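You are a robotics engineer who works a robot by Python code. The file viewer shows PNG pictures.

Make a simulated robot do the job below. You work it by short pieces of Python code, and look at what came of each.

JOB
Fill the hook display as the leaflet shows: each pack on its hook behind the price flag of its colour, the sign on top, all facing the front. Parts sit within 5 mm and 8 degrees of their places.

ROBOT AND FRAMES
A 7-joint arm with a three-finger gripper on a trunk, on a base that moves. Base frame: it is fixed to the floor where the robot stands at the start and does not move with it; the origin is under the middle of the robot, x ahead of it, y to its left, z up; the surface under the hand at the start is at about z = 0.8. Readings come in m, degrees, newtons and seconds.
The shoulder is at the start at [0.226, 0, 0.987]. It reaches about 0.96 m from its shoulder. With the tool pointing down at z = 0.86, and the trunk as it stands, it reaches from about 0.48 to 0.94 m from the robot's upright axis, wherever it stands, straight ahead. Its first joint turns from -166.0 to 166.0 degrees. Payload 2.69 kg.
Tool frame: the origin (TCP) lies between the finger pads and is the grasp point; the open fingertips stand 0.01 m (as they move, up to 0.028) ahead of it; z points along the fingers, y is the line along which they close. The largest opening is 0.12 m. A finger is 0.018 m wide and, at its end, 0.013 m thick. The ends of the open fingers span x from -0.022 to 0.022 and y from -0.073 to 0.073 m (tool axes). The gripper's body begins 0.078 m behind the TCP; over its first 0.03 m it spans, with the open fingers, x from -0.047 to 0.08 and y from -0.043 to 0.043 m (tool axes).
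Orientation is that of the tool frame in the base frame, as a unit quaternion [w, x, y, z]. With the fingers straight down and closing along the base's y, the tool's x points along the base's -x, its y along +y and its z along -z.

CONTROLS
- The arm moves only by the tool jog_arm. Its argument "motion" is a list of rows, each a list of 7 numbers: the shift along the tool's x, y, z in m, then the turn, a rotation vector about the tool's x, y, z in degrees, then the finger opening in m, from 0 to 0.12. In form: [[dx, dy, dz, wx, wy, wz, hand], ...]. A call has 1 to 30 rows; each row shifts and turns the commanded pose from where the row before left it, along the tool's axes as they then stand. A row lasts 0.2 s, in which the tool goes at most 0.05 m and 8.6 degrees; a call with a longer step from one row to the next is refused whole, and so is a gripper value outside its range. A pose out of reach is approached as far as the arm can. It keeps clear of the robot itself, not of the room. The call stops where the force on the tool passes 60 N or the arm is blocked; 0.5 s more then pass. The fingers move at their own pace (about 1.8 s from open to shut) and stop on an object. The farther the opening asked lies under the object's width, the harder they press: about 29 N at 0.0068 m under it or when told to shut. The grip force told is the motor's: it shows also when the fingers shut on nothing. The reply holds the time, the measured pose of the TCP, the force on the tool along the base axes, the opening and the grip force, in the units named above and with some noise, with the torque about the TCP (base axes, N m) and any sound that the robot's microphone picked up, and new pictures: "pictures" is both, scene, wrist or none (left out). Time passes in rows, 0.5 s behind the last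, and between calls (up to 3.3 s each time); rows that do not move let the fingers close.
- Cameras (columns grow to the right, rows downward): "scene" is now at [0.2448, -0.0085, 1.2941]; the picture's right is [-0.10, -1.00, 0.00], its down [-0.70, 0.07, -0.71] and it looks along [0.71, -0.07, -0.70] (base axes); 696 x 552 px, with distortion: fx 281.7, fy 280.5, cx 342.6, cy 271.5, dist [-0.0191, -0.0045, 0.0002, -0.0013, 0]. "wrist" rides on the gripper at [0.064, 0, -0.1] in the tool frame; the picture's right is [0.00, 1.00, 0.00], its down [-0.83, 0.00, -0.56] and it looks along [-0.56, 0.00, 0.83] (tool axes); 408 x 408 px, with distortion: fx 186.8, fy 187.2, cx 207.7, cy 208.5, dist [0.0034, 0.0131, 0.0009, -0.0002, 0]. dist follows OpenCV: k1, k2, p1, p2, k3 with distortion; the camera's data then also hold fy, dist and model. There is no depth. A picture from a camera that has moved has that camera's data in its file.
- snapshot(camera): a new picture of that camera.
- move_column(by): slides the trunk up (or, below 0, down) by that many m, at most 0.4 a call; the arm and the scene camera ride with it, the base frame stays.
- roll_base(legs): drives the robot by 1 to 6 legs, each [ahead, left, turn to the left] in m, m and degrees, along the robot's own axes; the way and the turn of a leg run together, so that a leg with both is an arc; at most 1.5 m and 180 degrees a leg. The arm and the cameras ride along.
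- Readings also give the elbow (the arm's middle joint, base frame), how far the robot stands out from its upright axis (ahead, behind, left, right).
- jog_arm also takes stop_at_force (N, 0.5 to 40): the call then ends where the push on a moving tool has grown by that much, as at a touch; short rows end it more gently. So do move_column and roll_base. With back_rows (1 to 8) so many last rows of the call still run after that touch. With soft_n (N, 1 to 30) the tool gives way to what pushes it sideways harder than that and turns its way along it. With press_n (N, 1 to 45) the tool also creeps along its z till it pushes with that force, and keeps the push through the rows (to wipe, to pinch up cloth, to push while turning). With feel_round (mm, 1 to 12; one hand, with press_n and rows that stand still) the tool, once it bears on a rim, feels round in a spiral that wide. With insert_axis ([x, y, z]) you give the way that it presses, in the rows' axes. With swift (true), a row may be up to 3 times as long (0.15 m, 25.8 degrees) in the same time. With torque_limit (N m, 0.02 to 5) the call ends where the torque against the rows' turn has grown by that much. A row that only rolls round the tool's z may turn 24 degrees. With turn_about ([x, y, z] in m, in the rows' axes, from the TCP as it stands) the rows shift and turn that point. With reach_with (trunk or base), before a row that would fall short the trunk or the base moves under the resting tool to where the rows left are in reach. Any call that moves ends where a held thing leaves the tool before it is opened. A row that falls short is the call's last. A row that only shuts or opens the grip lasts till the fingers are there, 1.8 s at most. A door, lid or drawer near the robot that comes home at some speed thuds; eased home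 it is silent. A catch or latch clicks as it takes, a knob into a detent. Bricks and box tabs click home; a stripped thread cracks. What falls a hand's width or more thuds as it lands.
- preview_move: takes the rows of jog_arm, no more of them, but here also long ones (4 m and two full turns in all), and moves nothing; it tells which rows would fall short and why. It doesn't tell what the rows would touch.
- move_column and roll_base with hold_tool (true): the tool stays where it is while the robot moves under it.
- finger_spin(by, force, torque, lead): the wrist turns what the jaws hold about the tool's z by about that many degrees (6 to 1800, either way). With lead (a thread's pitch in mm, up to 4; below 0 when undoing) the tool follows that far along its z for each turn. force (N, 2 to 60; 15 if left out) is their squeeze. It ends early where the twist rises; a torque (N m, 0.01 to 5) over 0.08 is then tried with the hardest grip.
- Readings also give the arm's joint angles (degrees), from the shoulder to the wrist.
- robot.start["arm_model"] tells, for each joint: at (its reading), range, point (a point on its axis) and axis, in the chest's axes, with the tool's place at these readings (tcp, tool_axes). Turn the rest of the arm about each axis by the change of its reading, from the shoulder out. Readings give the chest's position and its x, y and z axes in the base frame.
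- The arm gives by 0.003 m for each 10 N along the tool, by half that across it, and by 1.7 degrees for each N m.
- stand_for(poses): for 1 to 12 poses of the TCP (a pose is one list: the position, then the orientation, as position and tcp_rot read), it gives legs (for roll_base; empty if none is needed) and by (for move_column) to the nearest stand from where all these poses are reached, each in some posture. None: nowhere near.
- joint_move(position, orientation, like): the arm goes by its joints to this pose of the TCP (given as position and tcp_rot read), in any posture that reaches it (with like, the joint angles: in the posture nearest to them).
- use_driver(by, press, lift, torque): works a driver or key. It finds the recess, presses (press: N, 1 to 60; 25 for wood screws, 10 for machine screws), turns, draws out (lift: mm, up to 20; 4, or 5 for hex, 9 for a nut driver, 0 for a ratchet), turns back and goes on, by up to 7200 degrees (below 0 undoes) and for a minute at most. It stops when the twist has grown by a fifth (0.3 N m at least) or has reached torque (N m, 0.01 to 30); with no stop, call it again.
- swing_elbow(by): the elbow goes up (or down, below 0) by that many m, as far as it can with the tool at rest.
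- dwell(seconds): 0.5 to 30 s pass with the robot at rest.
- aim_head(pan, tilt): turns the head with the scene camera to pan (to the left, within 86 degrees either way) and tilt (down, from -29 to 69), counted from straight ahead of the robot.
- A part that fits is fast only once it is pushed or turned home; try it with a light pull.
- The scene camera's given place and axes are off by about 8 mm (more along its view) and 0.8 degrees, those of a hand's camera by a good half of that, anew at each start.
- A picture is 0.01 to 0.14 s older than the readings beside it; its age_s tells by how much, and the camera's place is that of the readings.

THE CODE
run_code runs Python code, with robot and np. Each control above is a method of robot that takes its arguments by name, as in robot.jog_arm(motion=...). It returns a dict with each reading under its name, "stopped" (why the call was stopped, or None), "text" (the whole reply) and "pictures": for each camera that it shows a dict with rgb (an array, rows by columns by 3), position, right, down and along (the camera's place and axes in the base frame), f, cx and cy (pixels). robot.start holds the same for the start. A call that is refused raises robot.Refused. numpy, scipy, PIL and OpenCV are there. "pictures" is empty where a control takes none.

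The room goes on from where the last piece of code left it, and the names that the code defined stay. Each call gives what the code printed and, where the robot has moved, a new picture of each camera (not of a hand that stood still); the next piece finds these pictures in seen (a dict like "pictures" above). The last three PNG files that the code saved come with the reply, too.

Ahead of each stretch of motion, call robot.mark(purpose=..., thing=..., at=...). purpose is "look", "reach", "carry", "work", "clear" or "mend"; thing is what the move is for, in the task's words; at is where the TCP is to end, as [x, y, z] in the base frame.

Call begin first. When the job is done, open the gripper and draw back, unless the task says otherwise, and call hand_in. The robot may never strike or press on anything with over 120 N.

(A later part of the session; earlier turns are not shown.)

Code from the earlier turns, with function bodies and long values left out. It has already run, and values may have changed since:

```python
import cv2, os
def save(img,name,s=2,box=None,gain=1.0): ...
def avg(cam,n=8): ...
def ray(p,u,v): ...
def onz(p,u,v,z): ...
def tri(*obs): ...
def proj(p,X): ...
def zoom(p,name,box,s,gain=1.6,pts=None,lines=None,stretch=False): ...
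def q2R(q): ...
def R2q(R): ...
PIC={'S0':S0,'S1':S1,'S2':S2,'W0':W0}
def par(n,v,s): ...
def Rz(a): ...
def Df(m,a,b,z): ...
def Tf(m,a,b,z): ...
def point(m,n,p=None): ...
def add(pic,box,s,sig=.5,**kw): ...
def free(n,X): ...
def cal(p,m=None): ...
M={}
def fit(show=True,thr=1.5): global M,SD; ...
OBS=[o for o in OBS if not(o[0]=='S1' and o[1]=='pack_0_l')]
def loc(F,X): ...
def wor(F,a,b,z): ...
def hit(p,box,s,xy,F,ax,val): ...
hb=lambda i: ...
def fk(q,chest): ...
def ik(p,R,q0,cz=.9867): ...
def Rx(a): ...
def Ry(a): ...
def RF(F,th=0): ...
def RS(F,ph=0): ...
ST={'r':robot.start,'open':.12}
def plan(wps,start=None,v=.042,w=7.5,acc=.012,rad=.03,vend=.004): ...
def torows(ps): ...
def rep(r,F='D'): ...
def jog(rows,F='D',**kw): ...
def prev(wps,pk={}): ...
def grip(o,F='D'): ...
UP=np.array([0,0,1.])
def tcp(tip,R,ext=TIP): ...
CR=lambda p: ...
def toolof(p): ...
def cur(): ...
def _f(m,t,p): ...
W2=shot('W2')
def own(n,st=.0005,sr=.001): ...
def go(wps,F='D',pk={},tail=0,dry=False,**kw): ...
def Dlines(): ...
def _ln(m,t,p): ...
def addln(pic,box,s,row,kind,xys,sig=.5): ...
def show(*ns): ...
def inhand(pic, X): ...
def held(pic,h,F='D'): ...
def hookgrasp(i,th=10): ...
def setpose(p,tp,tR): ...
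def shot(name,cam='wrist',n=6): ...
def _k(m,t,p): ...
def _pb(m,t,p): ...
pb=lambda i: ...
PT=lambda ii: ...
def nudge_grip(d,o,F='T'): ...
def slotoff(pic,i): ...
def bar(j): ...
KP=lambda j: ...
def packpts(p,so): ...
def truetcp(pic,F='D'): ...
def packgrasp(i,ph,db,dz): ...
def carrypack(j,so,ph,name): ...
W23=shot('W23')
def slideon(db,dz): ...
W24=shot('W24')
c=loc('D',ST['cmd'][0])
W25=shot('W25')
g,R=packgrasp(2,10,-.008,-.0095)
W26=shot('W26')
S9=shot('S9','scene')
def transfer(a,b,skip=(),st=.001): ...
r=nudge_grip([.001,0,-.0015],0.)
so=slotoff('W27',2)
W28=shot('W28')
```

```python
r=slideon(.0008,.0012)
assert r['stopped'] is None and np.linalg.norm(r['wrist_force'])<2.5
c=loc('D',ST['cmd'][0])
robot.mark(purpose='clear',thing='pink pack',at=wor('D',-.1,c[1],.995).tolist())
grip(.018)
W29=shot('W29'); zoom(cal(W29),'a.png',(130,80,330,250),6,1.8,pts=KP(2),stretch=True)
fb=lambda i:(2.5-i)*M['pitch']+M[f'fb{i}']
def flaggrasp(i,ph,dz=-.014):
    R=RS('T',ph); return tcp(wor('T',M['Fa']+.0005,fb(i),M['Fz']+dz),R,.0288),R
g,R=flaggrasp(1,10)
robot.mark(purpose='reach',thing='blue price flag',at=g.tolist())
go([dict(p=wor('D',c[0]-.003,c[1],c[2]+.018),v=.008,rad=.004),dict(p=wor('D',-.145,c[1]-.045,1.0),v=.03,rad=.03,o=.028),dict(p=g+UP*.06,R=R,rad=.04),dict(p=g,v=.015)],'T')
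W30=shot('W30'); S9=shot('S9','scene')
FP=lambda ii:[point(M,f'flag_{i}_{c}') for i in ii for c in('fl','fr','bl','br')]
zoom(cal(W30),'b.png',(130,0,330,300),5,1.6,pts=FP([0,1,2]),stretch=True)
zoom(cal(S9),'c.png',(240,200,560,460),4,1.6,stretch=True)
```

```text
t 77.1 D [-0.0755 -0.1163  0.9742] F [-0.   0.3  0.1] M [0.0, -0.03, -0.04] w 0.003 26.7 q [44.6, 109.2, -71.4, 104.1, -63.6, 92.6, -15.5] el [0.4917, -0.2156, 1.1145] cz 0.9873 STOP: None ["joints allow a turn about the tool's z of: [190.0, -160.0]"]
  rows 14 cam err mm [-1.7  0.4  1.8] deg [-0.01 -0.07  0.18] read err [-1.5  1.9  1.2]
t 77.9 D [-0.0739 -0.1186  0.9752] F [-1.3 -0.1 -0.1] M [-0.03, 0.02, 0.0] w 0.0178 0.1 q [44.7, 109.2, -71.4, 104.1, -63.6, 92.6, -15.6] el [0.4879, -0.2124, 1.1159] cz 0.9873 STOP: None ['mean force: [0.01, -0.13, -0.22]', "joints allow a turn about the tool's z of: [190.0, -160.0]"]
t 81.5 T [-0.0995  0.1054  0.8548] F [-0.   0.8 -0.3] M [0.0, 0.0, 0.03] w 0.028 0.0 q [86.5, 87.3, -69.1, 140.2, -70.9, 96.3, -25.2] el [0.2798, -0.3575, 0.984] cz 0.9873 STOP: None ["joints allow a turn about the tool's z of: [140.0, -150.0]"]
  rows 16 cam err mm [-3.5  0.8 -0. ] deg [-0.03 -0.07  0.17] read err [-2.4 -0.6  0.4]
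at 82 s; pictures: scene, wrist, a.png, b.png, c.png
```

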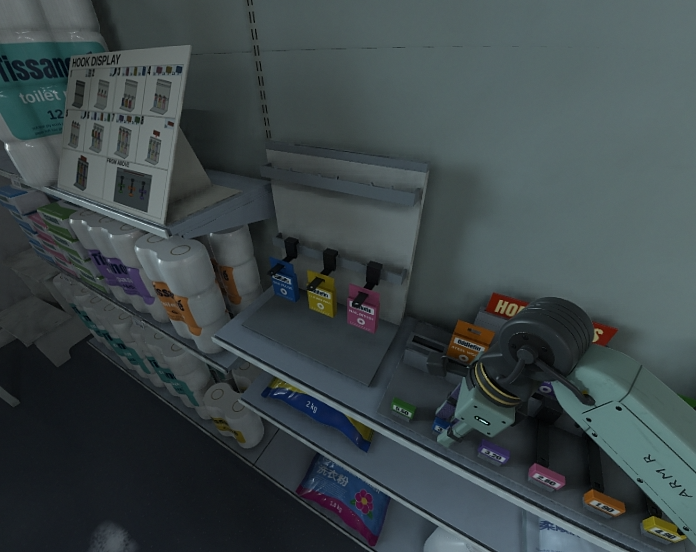

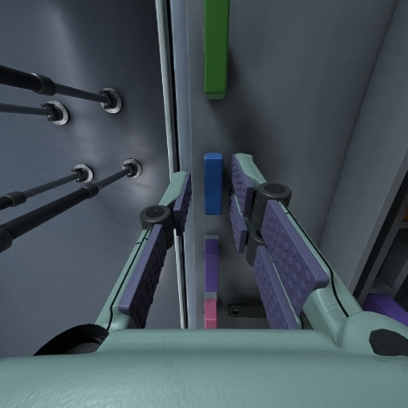

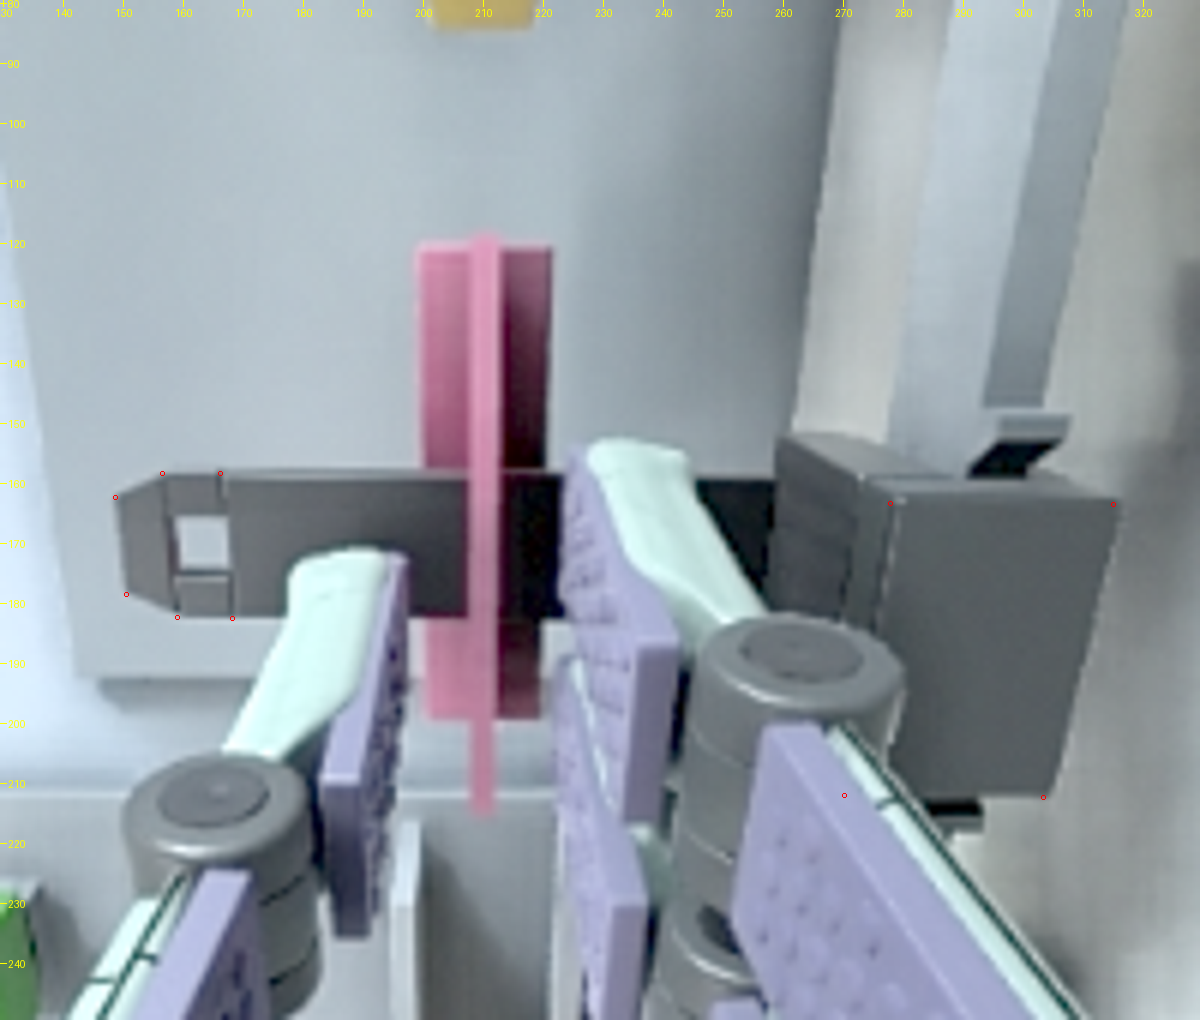

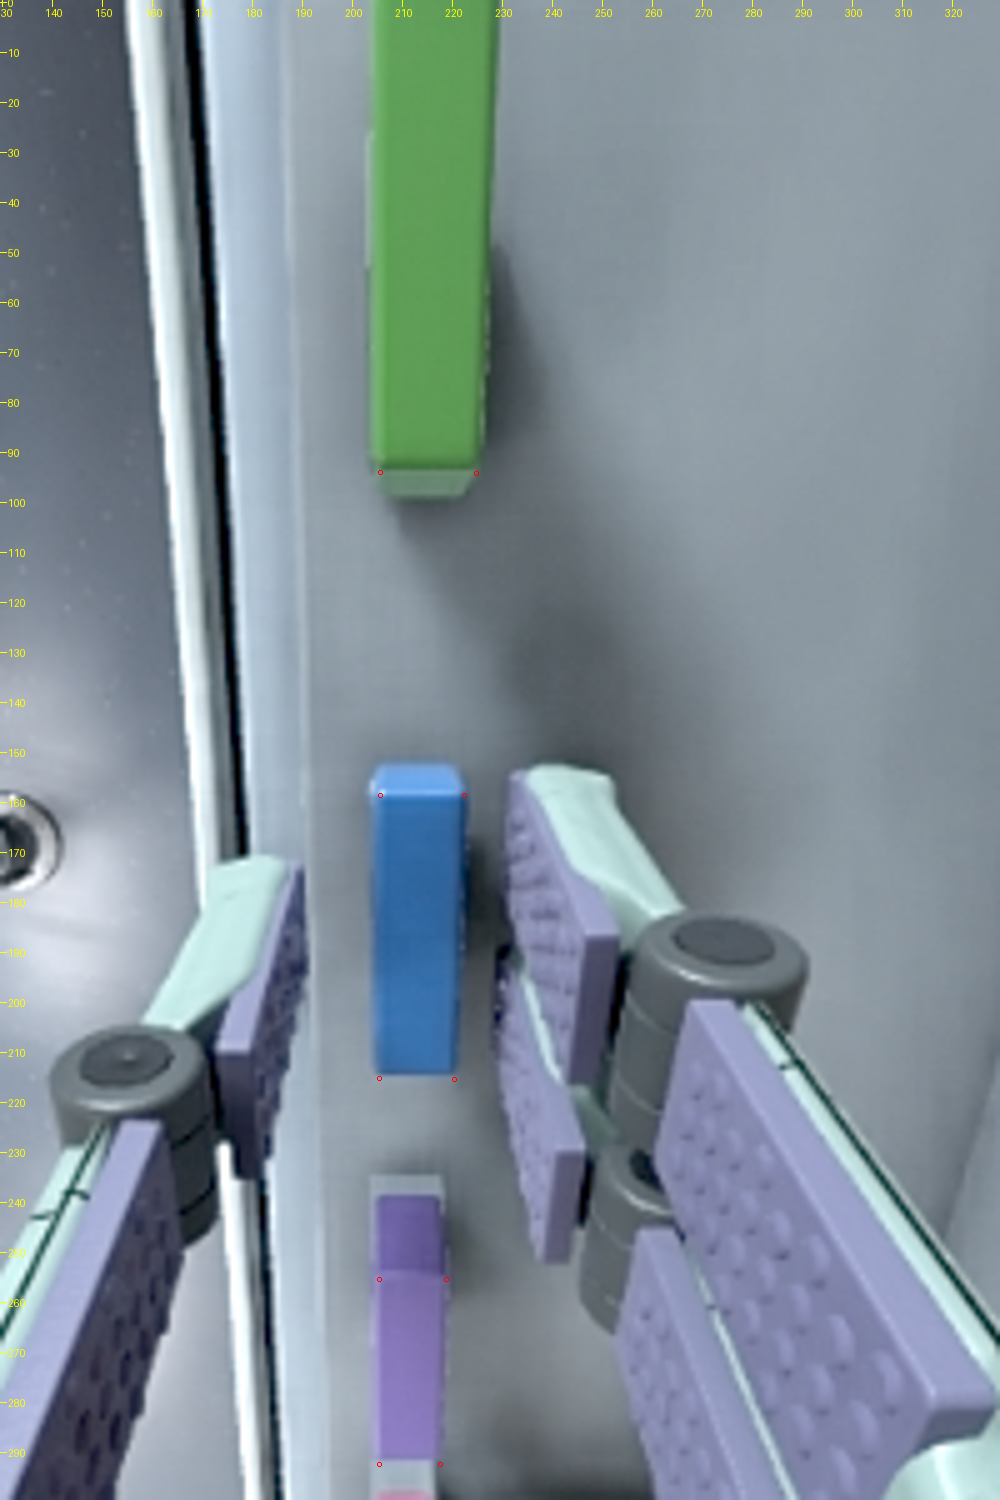

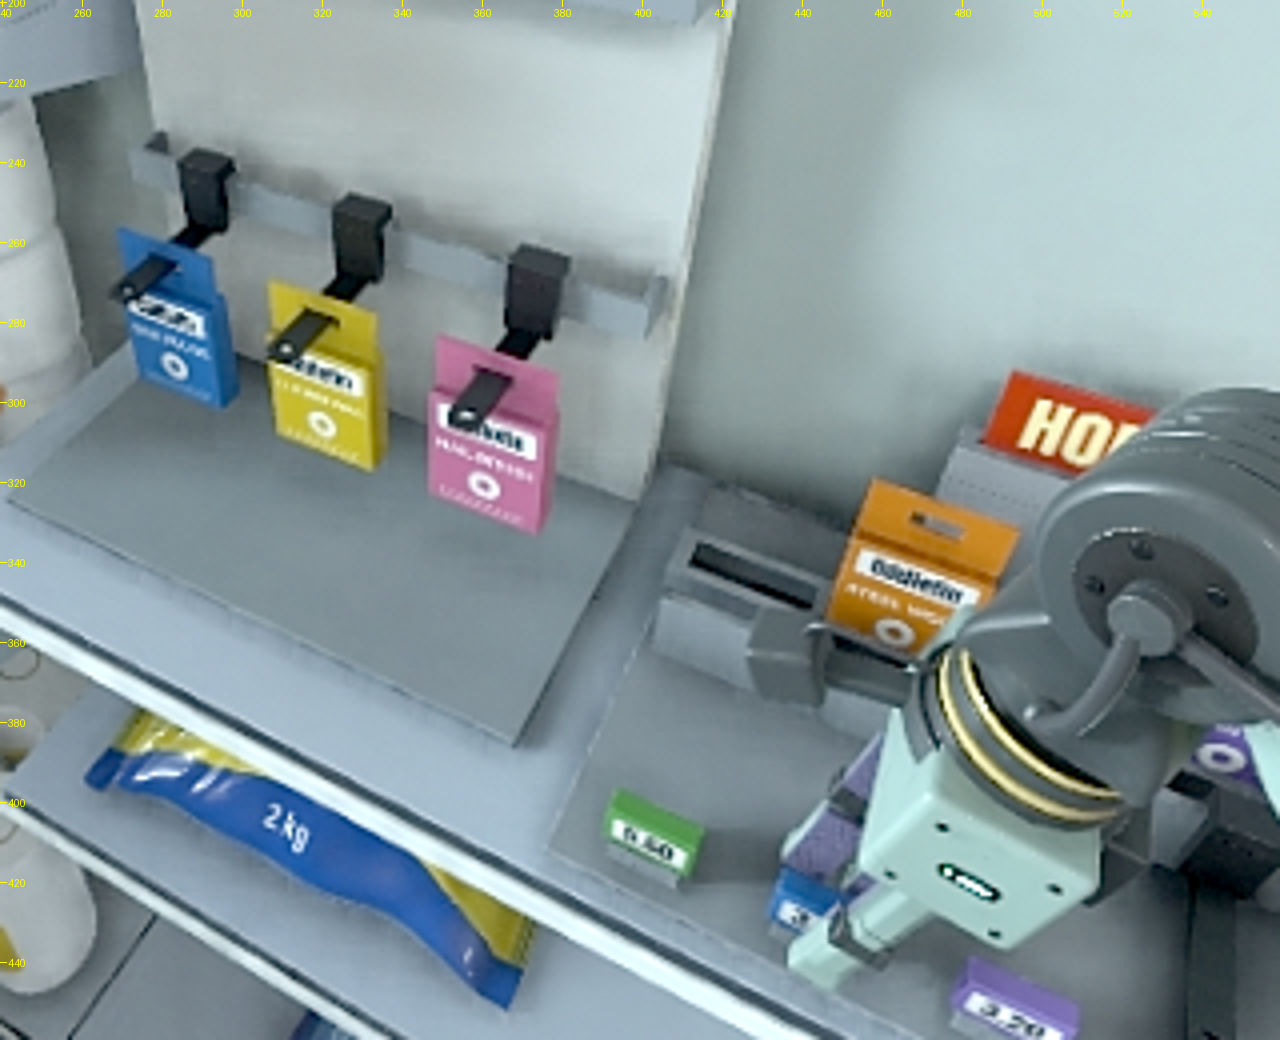

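```python
own('W29',.0007,.0012)
add('W29',(130,80),6,K_2_fl=(896,499),K_2_bl=(1119,499),K_2_br=(1047,797),K_2_nr=(233,618),K_2_mr=(178,617),K_2_ml=(163,473),K_2_nl=(222,474),base_r=(78,677))
own('W30',.001,.0012)
add('W30',(130,0),5,flag_0_fr=(376,468),flag_0_br=(478,469),flag_1_fl=(374,795),flag_1_bl=(462,795),flag_1_fr=(377,1074),flag_1_br=(453,1074),flag_2_fl=(376,1275),flag_2_bl=(444,1275),flag_2_fr=(378,1459),flag_2_br=(438,1459))
r=nudge_grip([.0015,0,0],.004); assert .010<r['gripper_width']<.014
W31=shot('W31'); transfer('W30','W31',('flag_1','flag_2'))
fit(False,2.7)
zoom(cal(W31),'c.png',(170,130,250,240),10,1.6,pts=FP([0,1,2]),stretch=True)
FH=.022
def flagoff(pic,i):
    t=truetcp(pic,'T'); return np.array([0,fb(i)-t[1],M['Fz']-FH-t[2]])
def hole(j): return np.array([M['Ra']+M['Kha'],(1-j%3)*M['Sp']+M[f'K{j}t'],M[f'Rz{j//3}']+M['Khz']])
fo=flagoff('W31',1); t=hole(0)-fo; print(fo,hole(0),t)
g=ST['cmd'][0]; R=RS('D',10)
robot.mark(purpose='carry',thing='blue price flag',at=wor('D',*t).tolist())
go([dict(p=g+UP*.06,v=.02,rad=.035),dict(p=wor('D',-.17,-.12,1.01),R=R,rad=.1),dict(p=wor('D',*(t+[0,0,.042])),rad=.02),dict(p=wor('D',*(t+[.0005,0,.02])),v=.01)])
W32=shot('W32'); S10=shot('S10','scene')
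def flagpts(pic,fo):
    c=truetcp(pic)+fo; return [wor('D',*(c+[a,b,z])) for a in(-.0056,.0056) for b in(-.0197,.0197) for z in(0,FH)]
print(truetcp('W32')+fo,hole(0))
zoom(cal(W32),'a.png',(160,60,400,270),6,1.8,pts=KP(0)+KP(1)+flagpts('W32',fo),stretch=True)
zoom(cal(S10),'b.png',(240,230,310,300),14,1.6,pts=KP(0)[:6]+flagpts('W32',fo),stretch=True)
```

```text
t 82.4 T [-0.0973  0.1052  0.8551] F [-0.4 -0.5  0. ] M [0.01, -0.01, 0.04] w 0.0119 21.6 q [86.4, 87.4, -69.1, 139.9, -71.0, 96.3, -25.3] el [0.2832, -0.3583, 0.9851] cz 0.9873 STOP: None ["joints allow a turn about the tool's z of: [140.0, -150.0]"]
moved over 2 of 2
rms 0.47114304875439883
   W0 fin_S_bm [2.1 2.3]
[ 0.      0.0058 -0.0367] [-0.1093  0.1044  0.9415] [-0.1093  0.0986  0.9783]
t 86.4 D [-0.1102  0.099   0.9974] F [-0.5  0.2  0.8] M [0.01, -0.02, -0.02] w 0.0119 20.9 q [9.7, 112.6, -78.3, 82.4, -67.9, 93.8, -3.4] el [0.5586, -0.0226, 1.1296] cz 0.9871 STOP: None ["joints allow a turn about the tool's z of: [180.0, -170.0]"]
  rows 18 cam err mm [-1.5  0.4 -1. ] deg [-0.05 -0.12  0.19] read err [-1.4  0.4 -0.9]
[-0.1102  0.1045  0.9606] [-0.1093  0.1044  0.9415]
at 86 s; pictures: scene, wrist, c.png, a.png, b.png
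```

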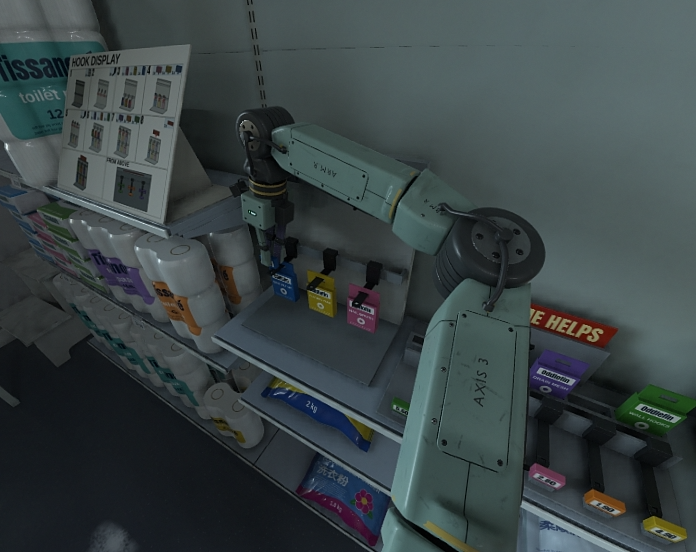

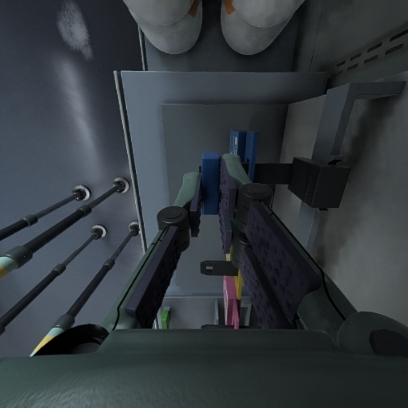

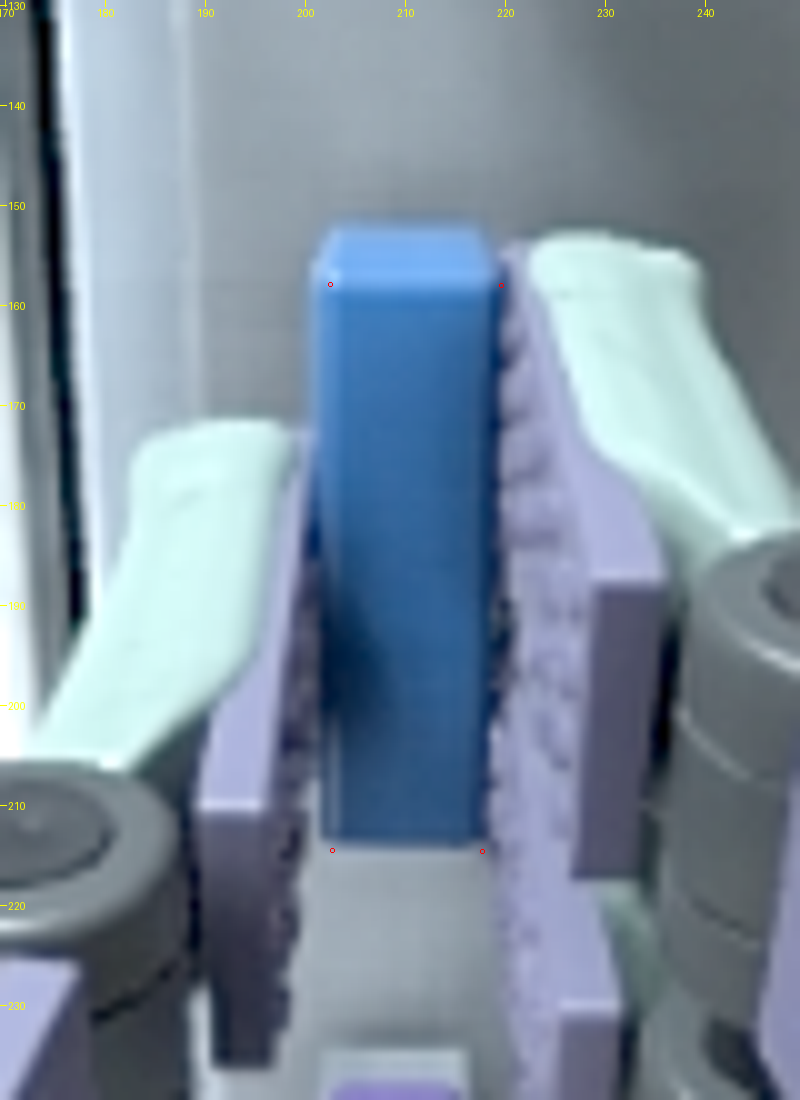

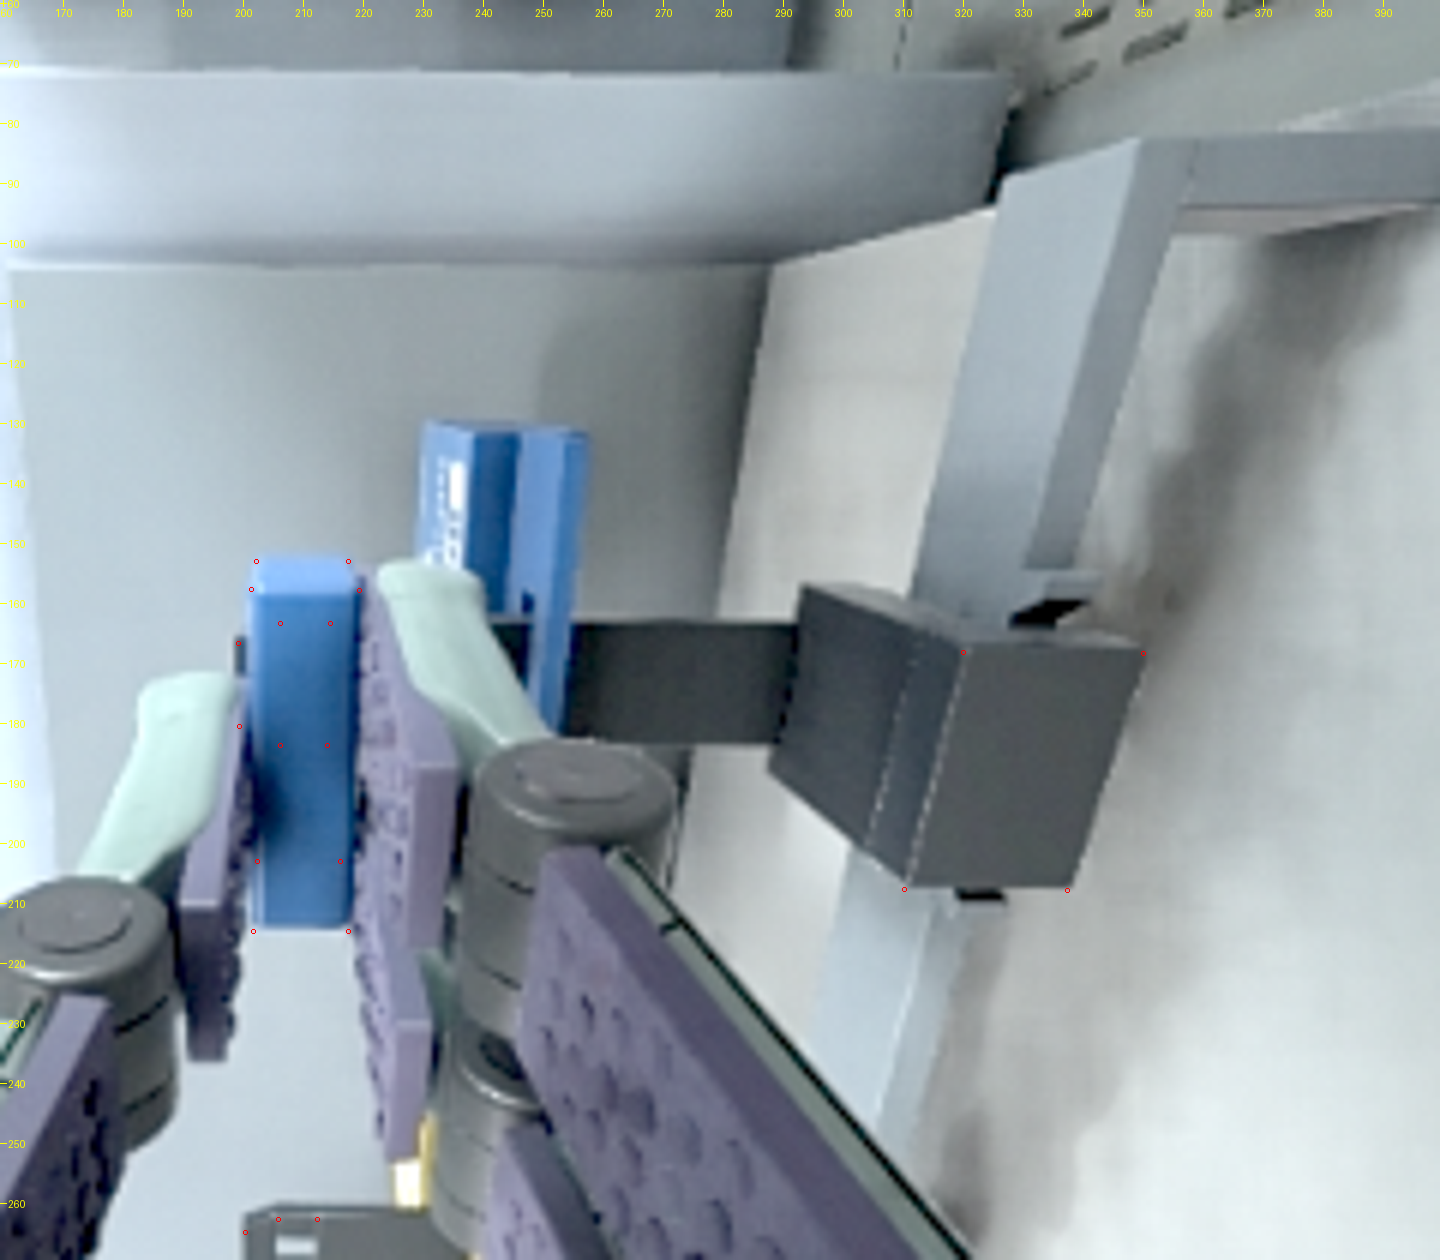

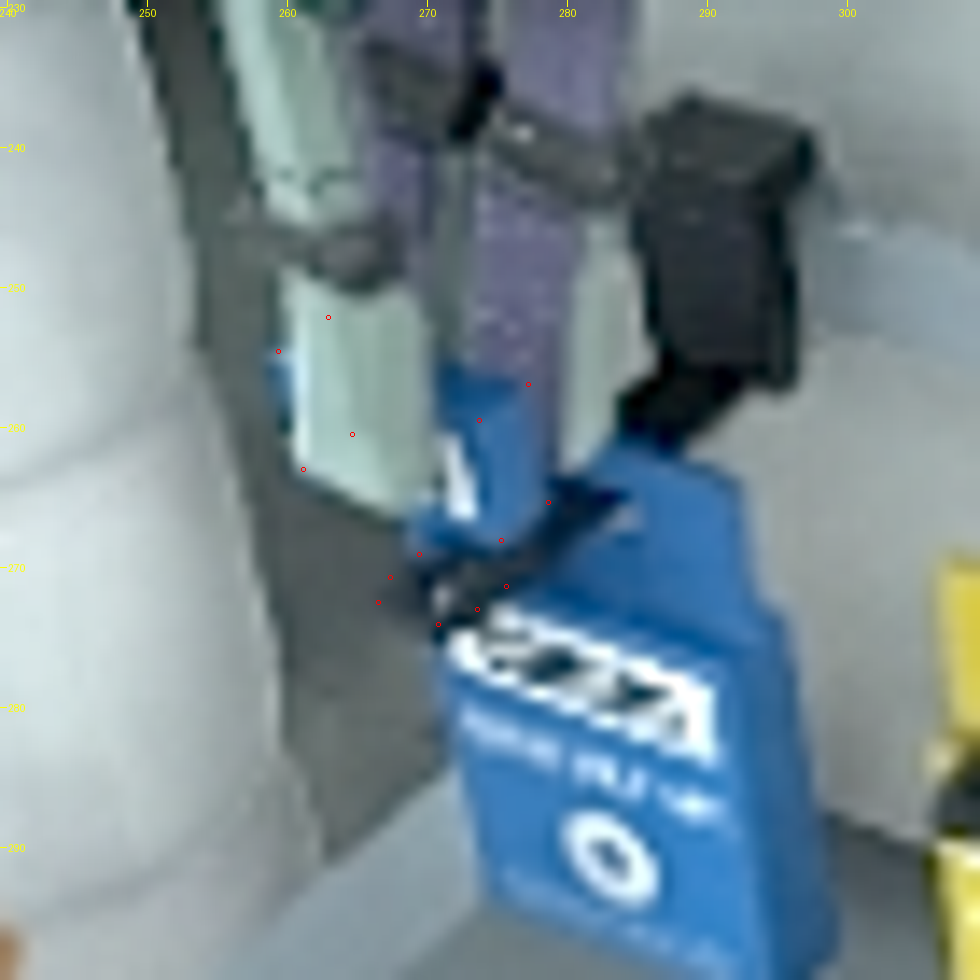

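```python
r=go([dict(p=wor('D',*(t+[.0006,-.0002,-.0003])))],pk=dict(v=.002,vend=.002),stop_at_force=2.5,tail=2)
W33=shot('W33'); S10=shot('S10','scene')
print(truetcp('W33')+fo,hole(0))
zoom(cal(W33),'a.png',(160,60,400,290),6,1.8,pts=KP(0)+KP(1)+flagpts('W33',fo),stretch=True)
zoom(cal(S10),'b.png',(240,230,310,300),14,1.6,stretch=True)
```

```text
t 89.6 D [-0.1092  0.0983  0.9803] F [0.4 0.5 0.4] M [-0.02, -0.09, 0.01] w 0.0119 21.1 q [10.3, 111.4, -79.2, 84.4, -69.0, 92.1, -2.8] el [0.5587, -0.0258, 1.1243] cz 0.9871 STOP: stopped in row 13: the force on the tool changed by as much as was asked; the commanded pose now lies on the row's line, as far along as the tool got ['mean force: [0.96, 0.39, 2.24]', "joints allow a turn about the tool's z of: [180.0, -170.0]", 'heard: snap', "stopped in row 13: the force on the tool changed by as much as was asked; the commanded pose now lies on the row's line, as far along as the tool got"]
  rows 13 cam err mm [-1.2  0.9  0.4] deg [ 0.02 -0.32  0.23] read err [-0.4 -0.1  2.3]
[-0.1094  0.1041  0.9429] [-0.1093  0.1044  0.9415]
at 90 s; pictures: scene, wrist, a.png, b.png
```

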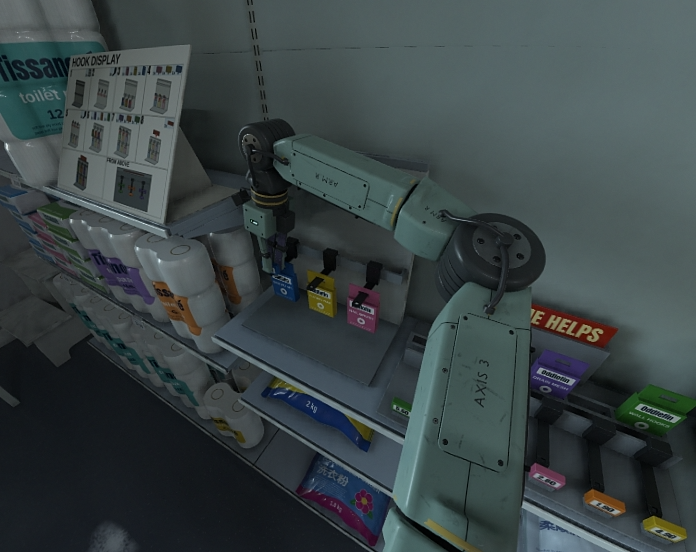

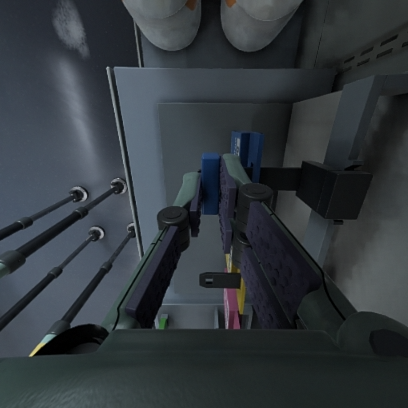

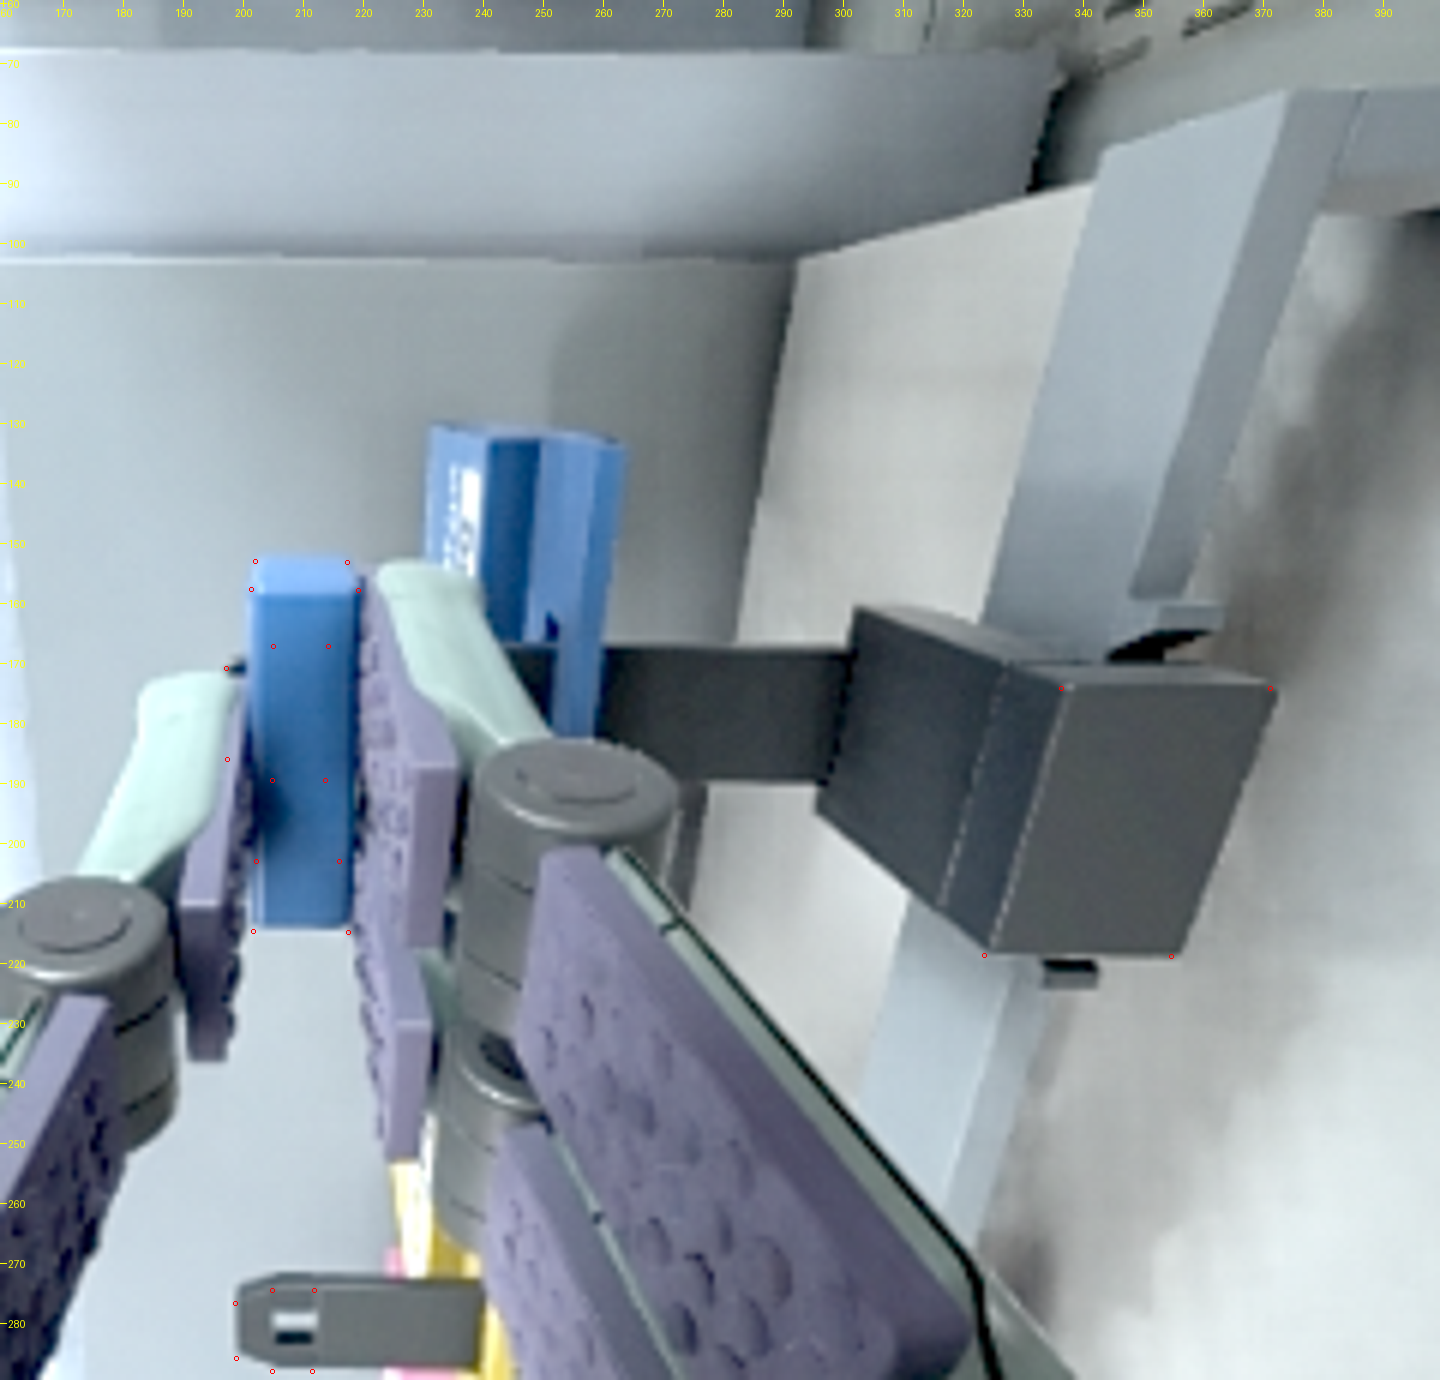

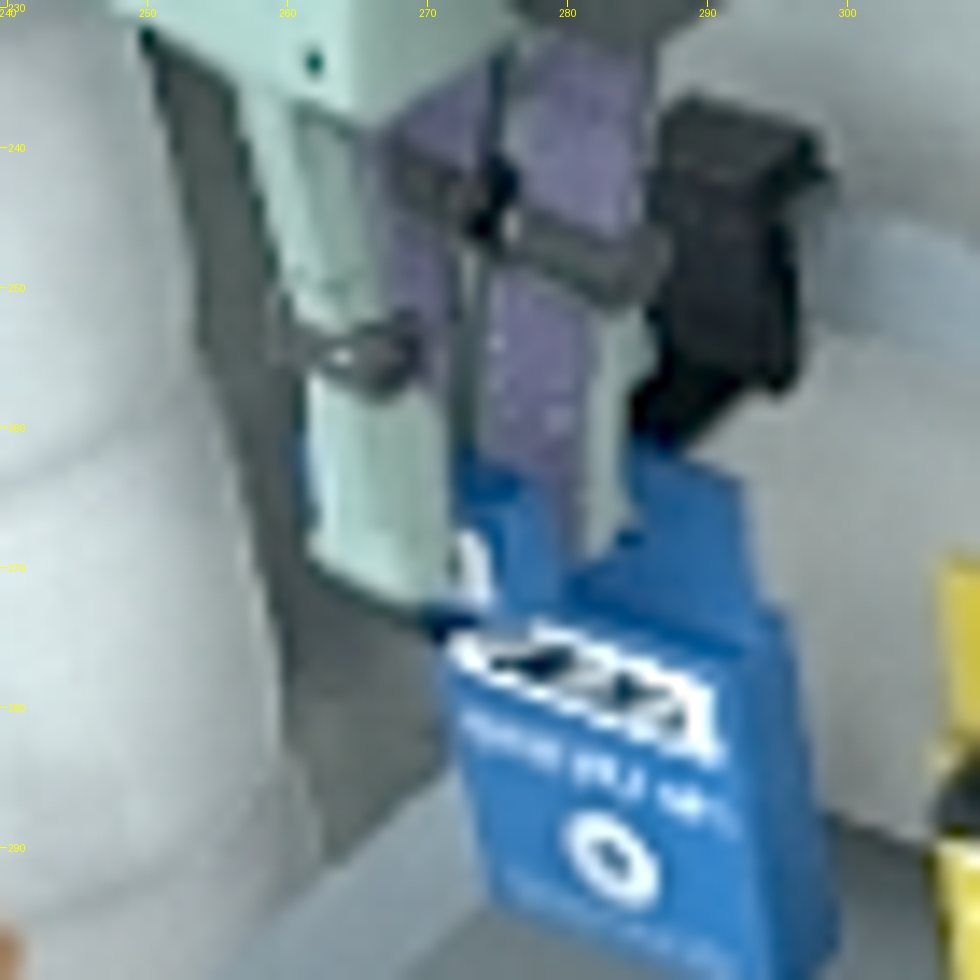

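```python
own('W33',.001,.003)
add('W33',(160,60),6,K_0_fl=(1072,684),K_0_bl=(1279,685),K_0_br=(1180,955),K_0_fr=(990,954),board_l=(797,262),rail_0_tl=(1288,91),rail_0_bl=(1103,152),K_1_tl=(236,1298),K_1_tr=(237,1355))
own('W32',.001,.0012)
add('W32',(160,60),6,K_0_fl=(965,645),K_0_bl=(1147,648),K_0_br=(1073,887),K_0_fr=(907,886),board_l=(773,265),rail_0_tl=(1142,139),rail_0_bl=(1003,177),base_l=(10,265))
fit(False,2.7)
print(truetcp('W32')+fo,truetcp('W33')+fo,hole(0),M['Fz'])
print([hit(W30,(130,0),5,xy,'T',1,fb(2)+.02) for xy in((410,1195),(410,1272))],[hit(W30,(130,0),5,xy,'T',1,fb(1)+.02) for xy in((418,764),)])
print([hit(W26,(0,0),4,xy,'T',0,M['Fa']+.006) for xy in((215,392),(138,382),(155,197),(52,142),(303,680),(262,543))])
print([hit(W2,(0,0),3,xy,'T',0,M['Fa']-.006) for xy in((640,288),(640,338))])
print(robot.dwell(seconds=.5)['text'])
```

```text
rms 0.4709430552547787
   W0 fin_S_bm [2.1 2.4]
[-0.1102  0.1044  0.9606] [-0.1099  0.1042  0.9431] [-0.1092  0.1047  0.9413] 0.8400959677461118
[array([-0.0972,  0.057 ,  0.8179]), array([-0.0977,  0.057 ,  0.8398])] [array([-0.0971,  0.131 ,  0.8159])]
[array([-0.0916,  0.0917,  0.8185]), array([-0.0916,  0.0906,  0.8415]), array([-0.0916,  0.1298,  0.8177]), array([-0.0916,  0.1307,  0.8409]), array([-0.0916,  0.0183,  0.8174]), array([-0.0916,  0.0562,  0.8179])]
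[array([-0.1036,  0.1846,  0.818 ]), array([-0.1036,  0.1841,  0.8434])]
t: 90.1
position: [0.6701, 0.3501, 0.9803]
tcp_rot: [-0.056, 0.756, 0.648, 0.067]
wrist_force: [0.3, 0.3, 1.1]
mean force: [0.25, -0.04, 1.25]
moment: [-0.02, -0.1, 0.02]
gripper_width: 0.0119
finger_force: 21.5
joint angles: [10.3, 111.4, -79.2, 84.4, -69.0, 92.1, -2.8]
elbow: [0.5587, -0.0258, 1.1243]
trunk travel left (down, up): [-0.564, 0.05]
robot x, y, heading: [-0.0015, 0.0011, 0.0]
stands out: [0.713, 0.306, 0.416, 0.306]
chest position: [0.126, 0.0006, 0.9871]
chest axes: [[1.0, 0.0, 0.0001], [0.0, 1.0, 0.0], [-0.0001, 0.0, 1.0]]
head pan, tilt: [20.1, 36.0]
at 90 s; pictures: scene, wrist
```

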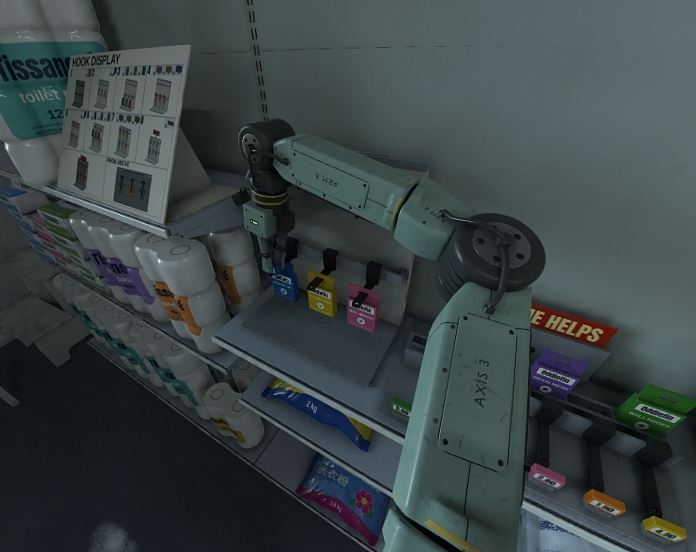

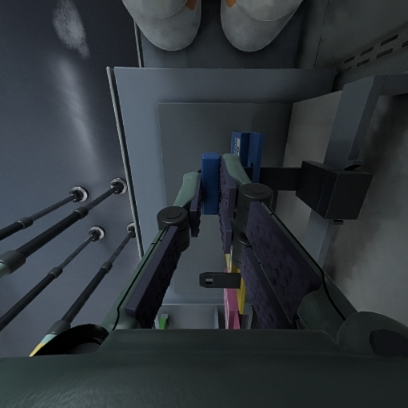

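```python
p0=np.array(ST['r']['position']); R=RS('D',10)
robot.mark(purpose='work',thing='blue price flag',at=(p0+UP*.002).tolist())
dz=lambda d,o=.004:[*map(float,R.T@UP*d),0,0,0,o]
r=jog([dz(.0007)]*4+[dz(0)]*3,stop_at_force=3.5)
W34=shot('W34'); print(truetcp('W34')+fo)
zoom(cal(W34),'a.png',(160,60,400,290),6,1.8,pts=KP(0)+KP(1)+flagpts('W34',fo),stretch=True)
```

```text
t 91.7 D [-0.1097  0.0979  0.982 ] F [ 0.5  0.5 -1.7] M [-0.04, 0.03, -0.01] w 0.0119 21.4 q [10.2, 111.5, -79.1, 84.0, -68.7, 92.4, -2.9] el [0.5598, -0.027, 1.1219] cz 0.9871 STOP: None ['mean force: [-0.2, -0.01, -0.66]', "joints allow a turn about the tool's z of: [180.0, -170.0]"]
[-0.1098  0.1037  0.9445]
at 92 s; pictures: scene, wrist, a.png
```

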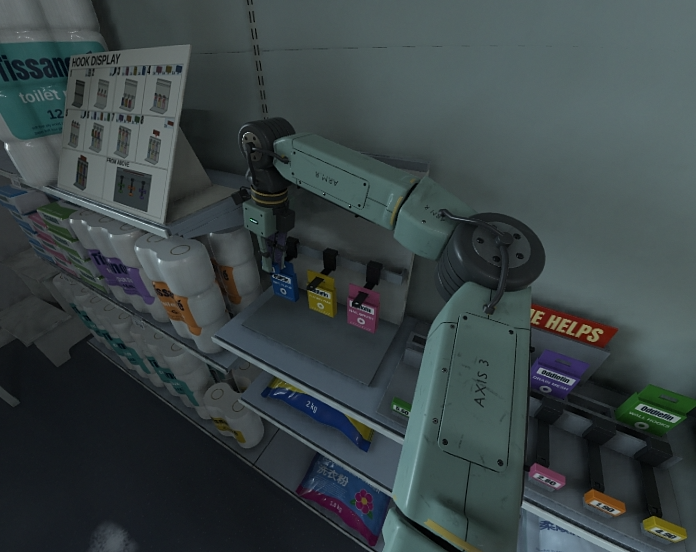

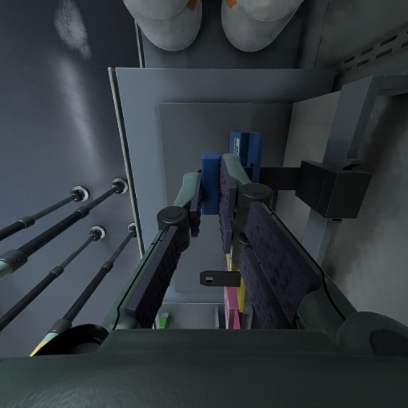

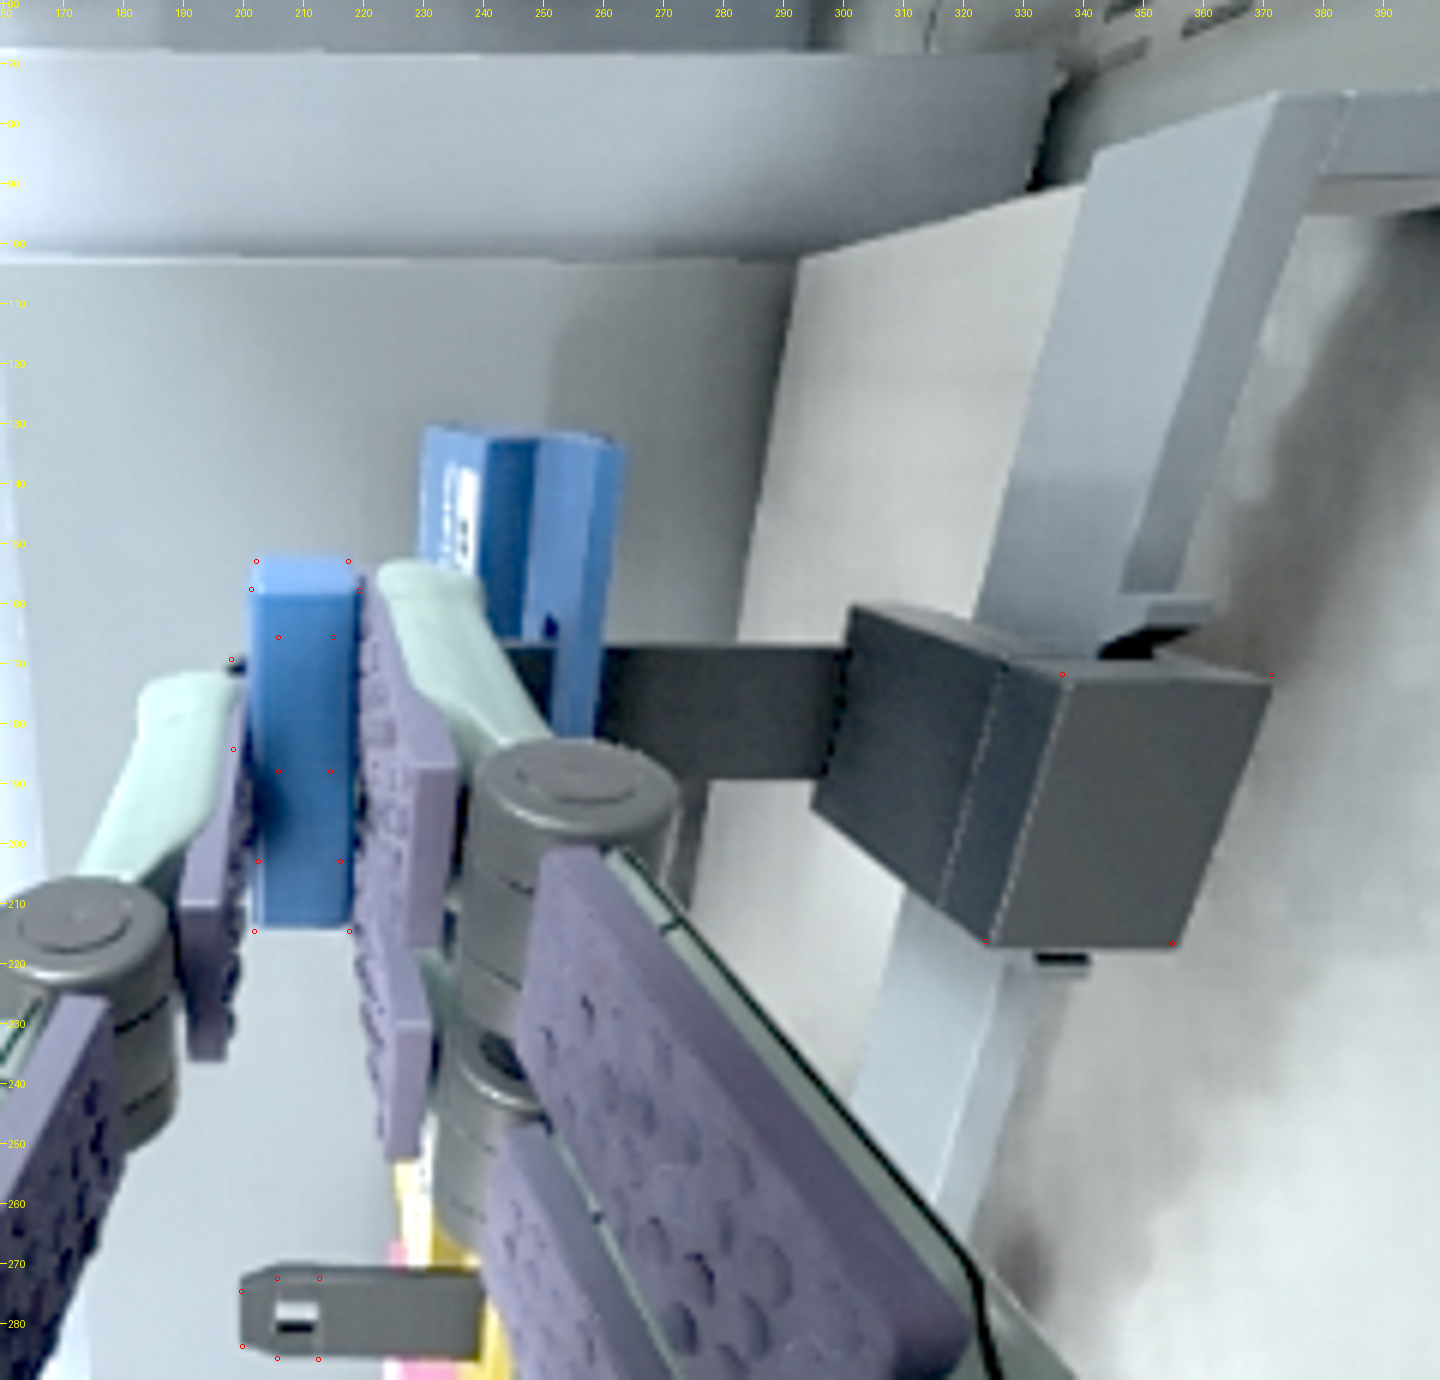

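```python
robot.mark(purpose='clear',thing='blue price flag',at=(p0+UP*.025).tolist())
r=jog([dz(-.0011),dz(-.0011),dz(0),dz(0,.024)])
W35=shot('W35'); zoom(cal(W35),'a.png',(160,100,400,290),5,1.8,pts=KP(0),stretch=True)
ST['cmd']=(wor('D',*(t+[.0006,-.0002,.002])),R); c=loc('D',ST['cmd'][0])
g,R=flaggrasp(5,10,-.013)
robot.mark(purpose='reach',thing='yellow price flag',at=g.tolist())
go([dict(p=wor('D',c[0],c[1],c[2]+.026),v=.01,rad=.006),dict(p=wor('D',-.17,-.1,1.01),rad=.1,o=.027),dict(p=g+UP*.075,R=R,rad=.05),dict(p=g,v=.015)],'T')
W36=shot('W36'); S9=shot('S9','scene')
zoom(cal(W36),'b.png',(130,0,330,300),5,1.6,pts=FP([4,5])+[point(M,n) for n in('hole_4','hole_5','head_5_fl','head_5_fr')],stretch=True)
zoom(cal(S9),'c.png',(240,220,420,350),7,1.6,stretch=True)
```

```text
t 92.8 D [-0.1094  0.0986  0.9806] F [-0.2  0.6 -0.1] M [0.0, 0.01, 0.0] w 0.0244 0.0 q [10.4, 111.4, -79.2, 84.5, -69.0, 92.0, -2.7] el [0.5605, -0.0248, 1.1255] cz 0.9871 STOP: None ['mean force: [-0.2, -0.16, 0.39]', "joints allow a turn about the tool's z of: [180.0, -170.0]"]
t 98.6 T [-0.0975 -0.1901  0.8537] F [-1.2 -0.7  0.5] M [0.01, -0.04, -0.01] w 0.0272 0.1 q [115.1, 97.3, -80.0, 111.6, -69.5, 95.0, -82.4] el [0.1066, -0.3381, 1.0403] cz 0.9875 STOP: None ["joints allow a turn about the tool's z of: [90.0, -90.0]"]
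  rows 27 cam err mm [-0.8  0.5 -2.5] deg [-0.07 -0.22  0.22] read err [-0.4 -0.1 -1.8]
at 99 s; pictures: scene, wrist, a.png, b.png, c.png
```

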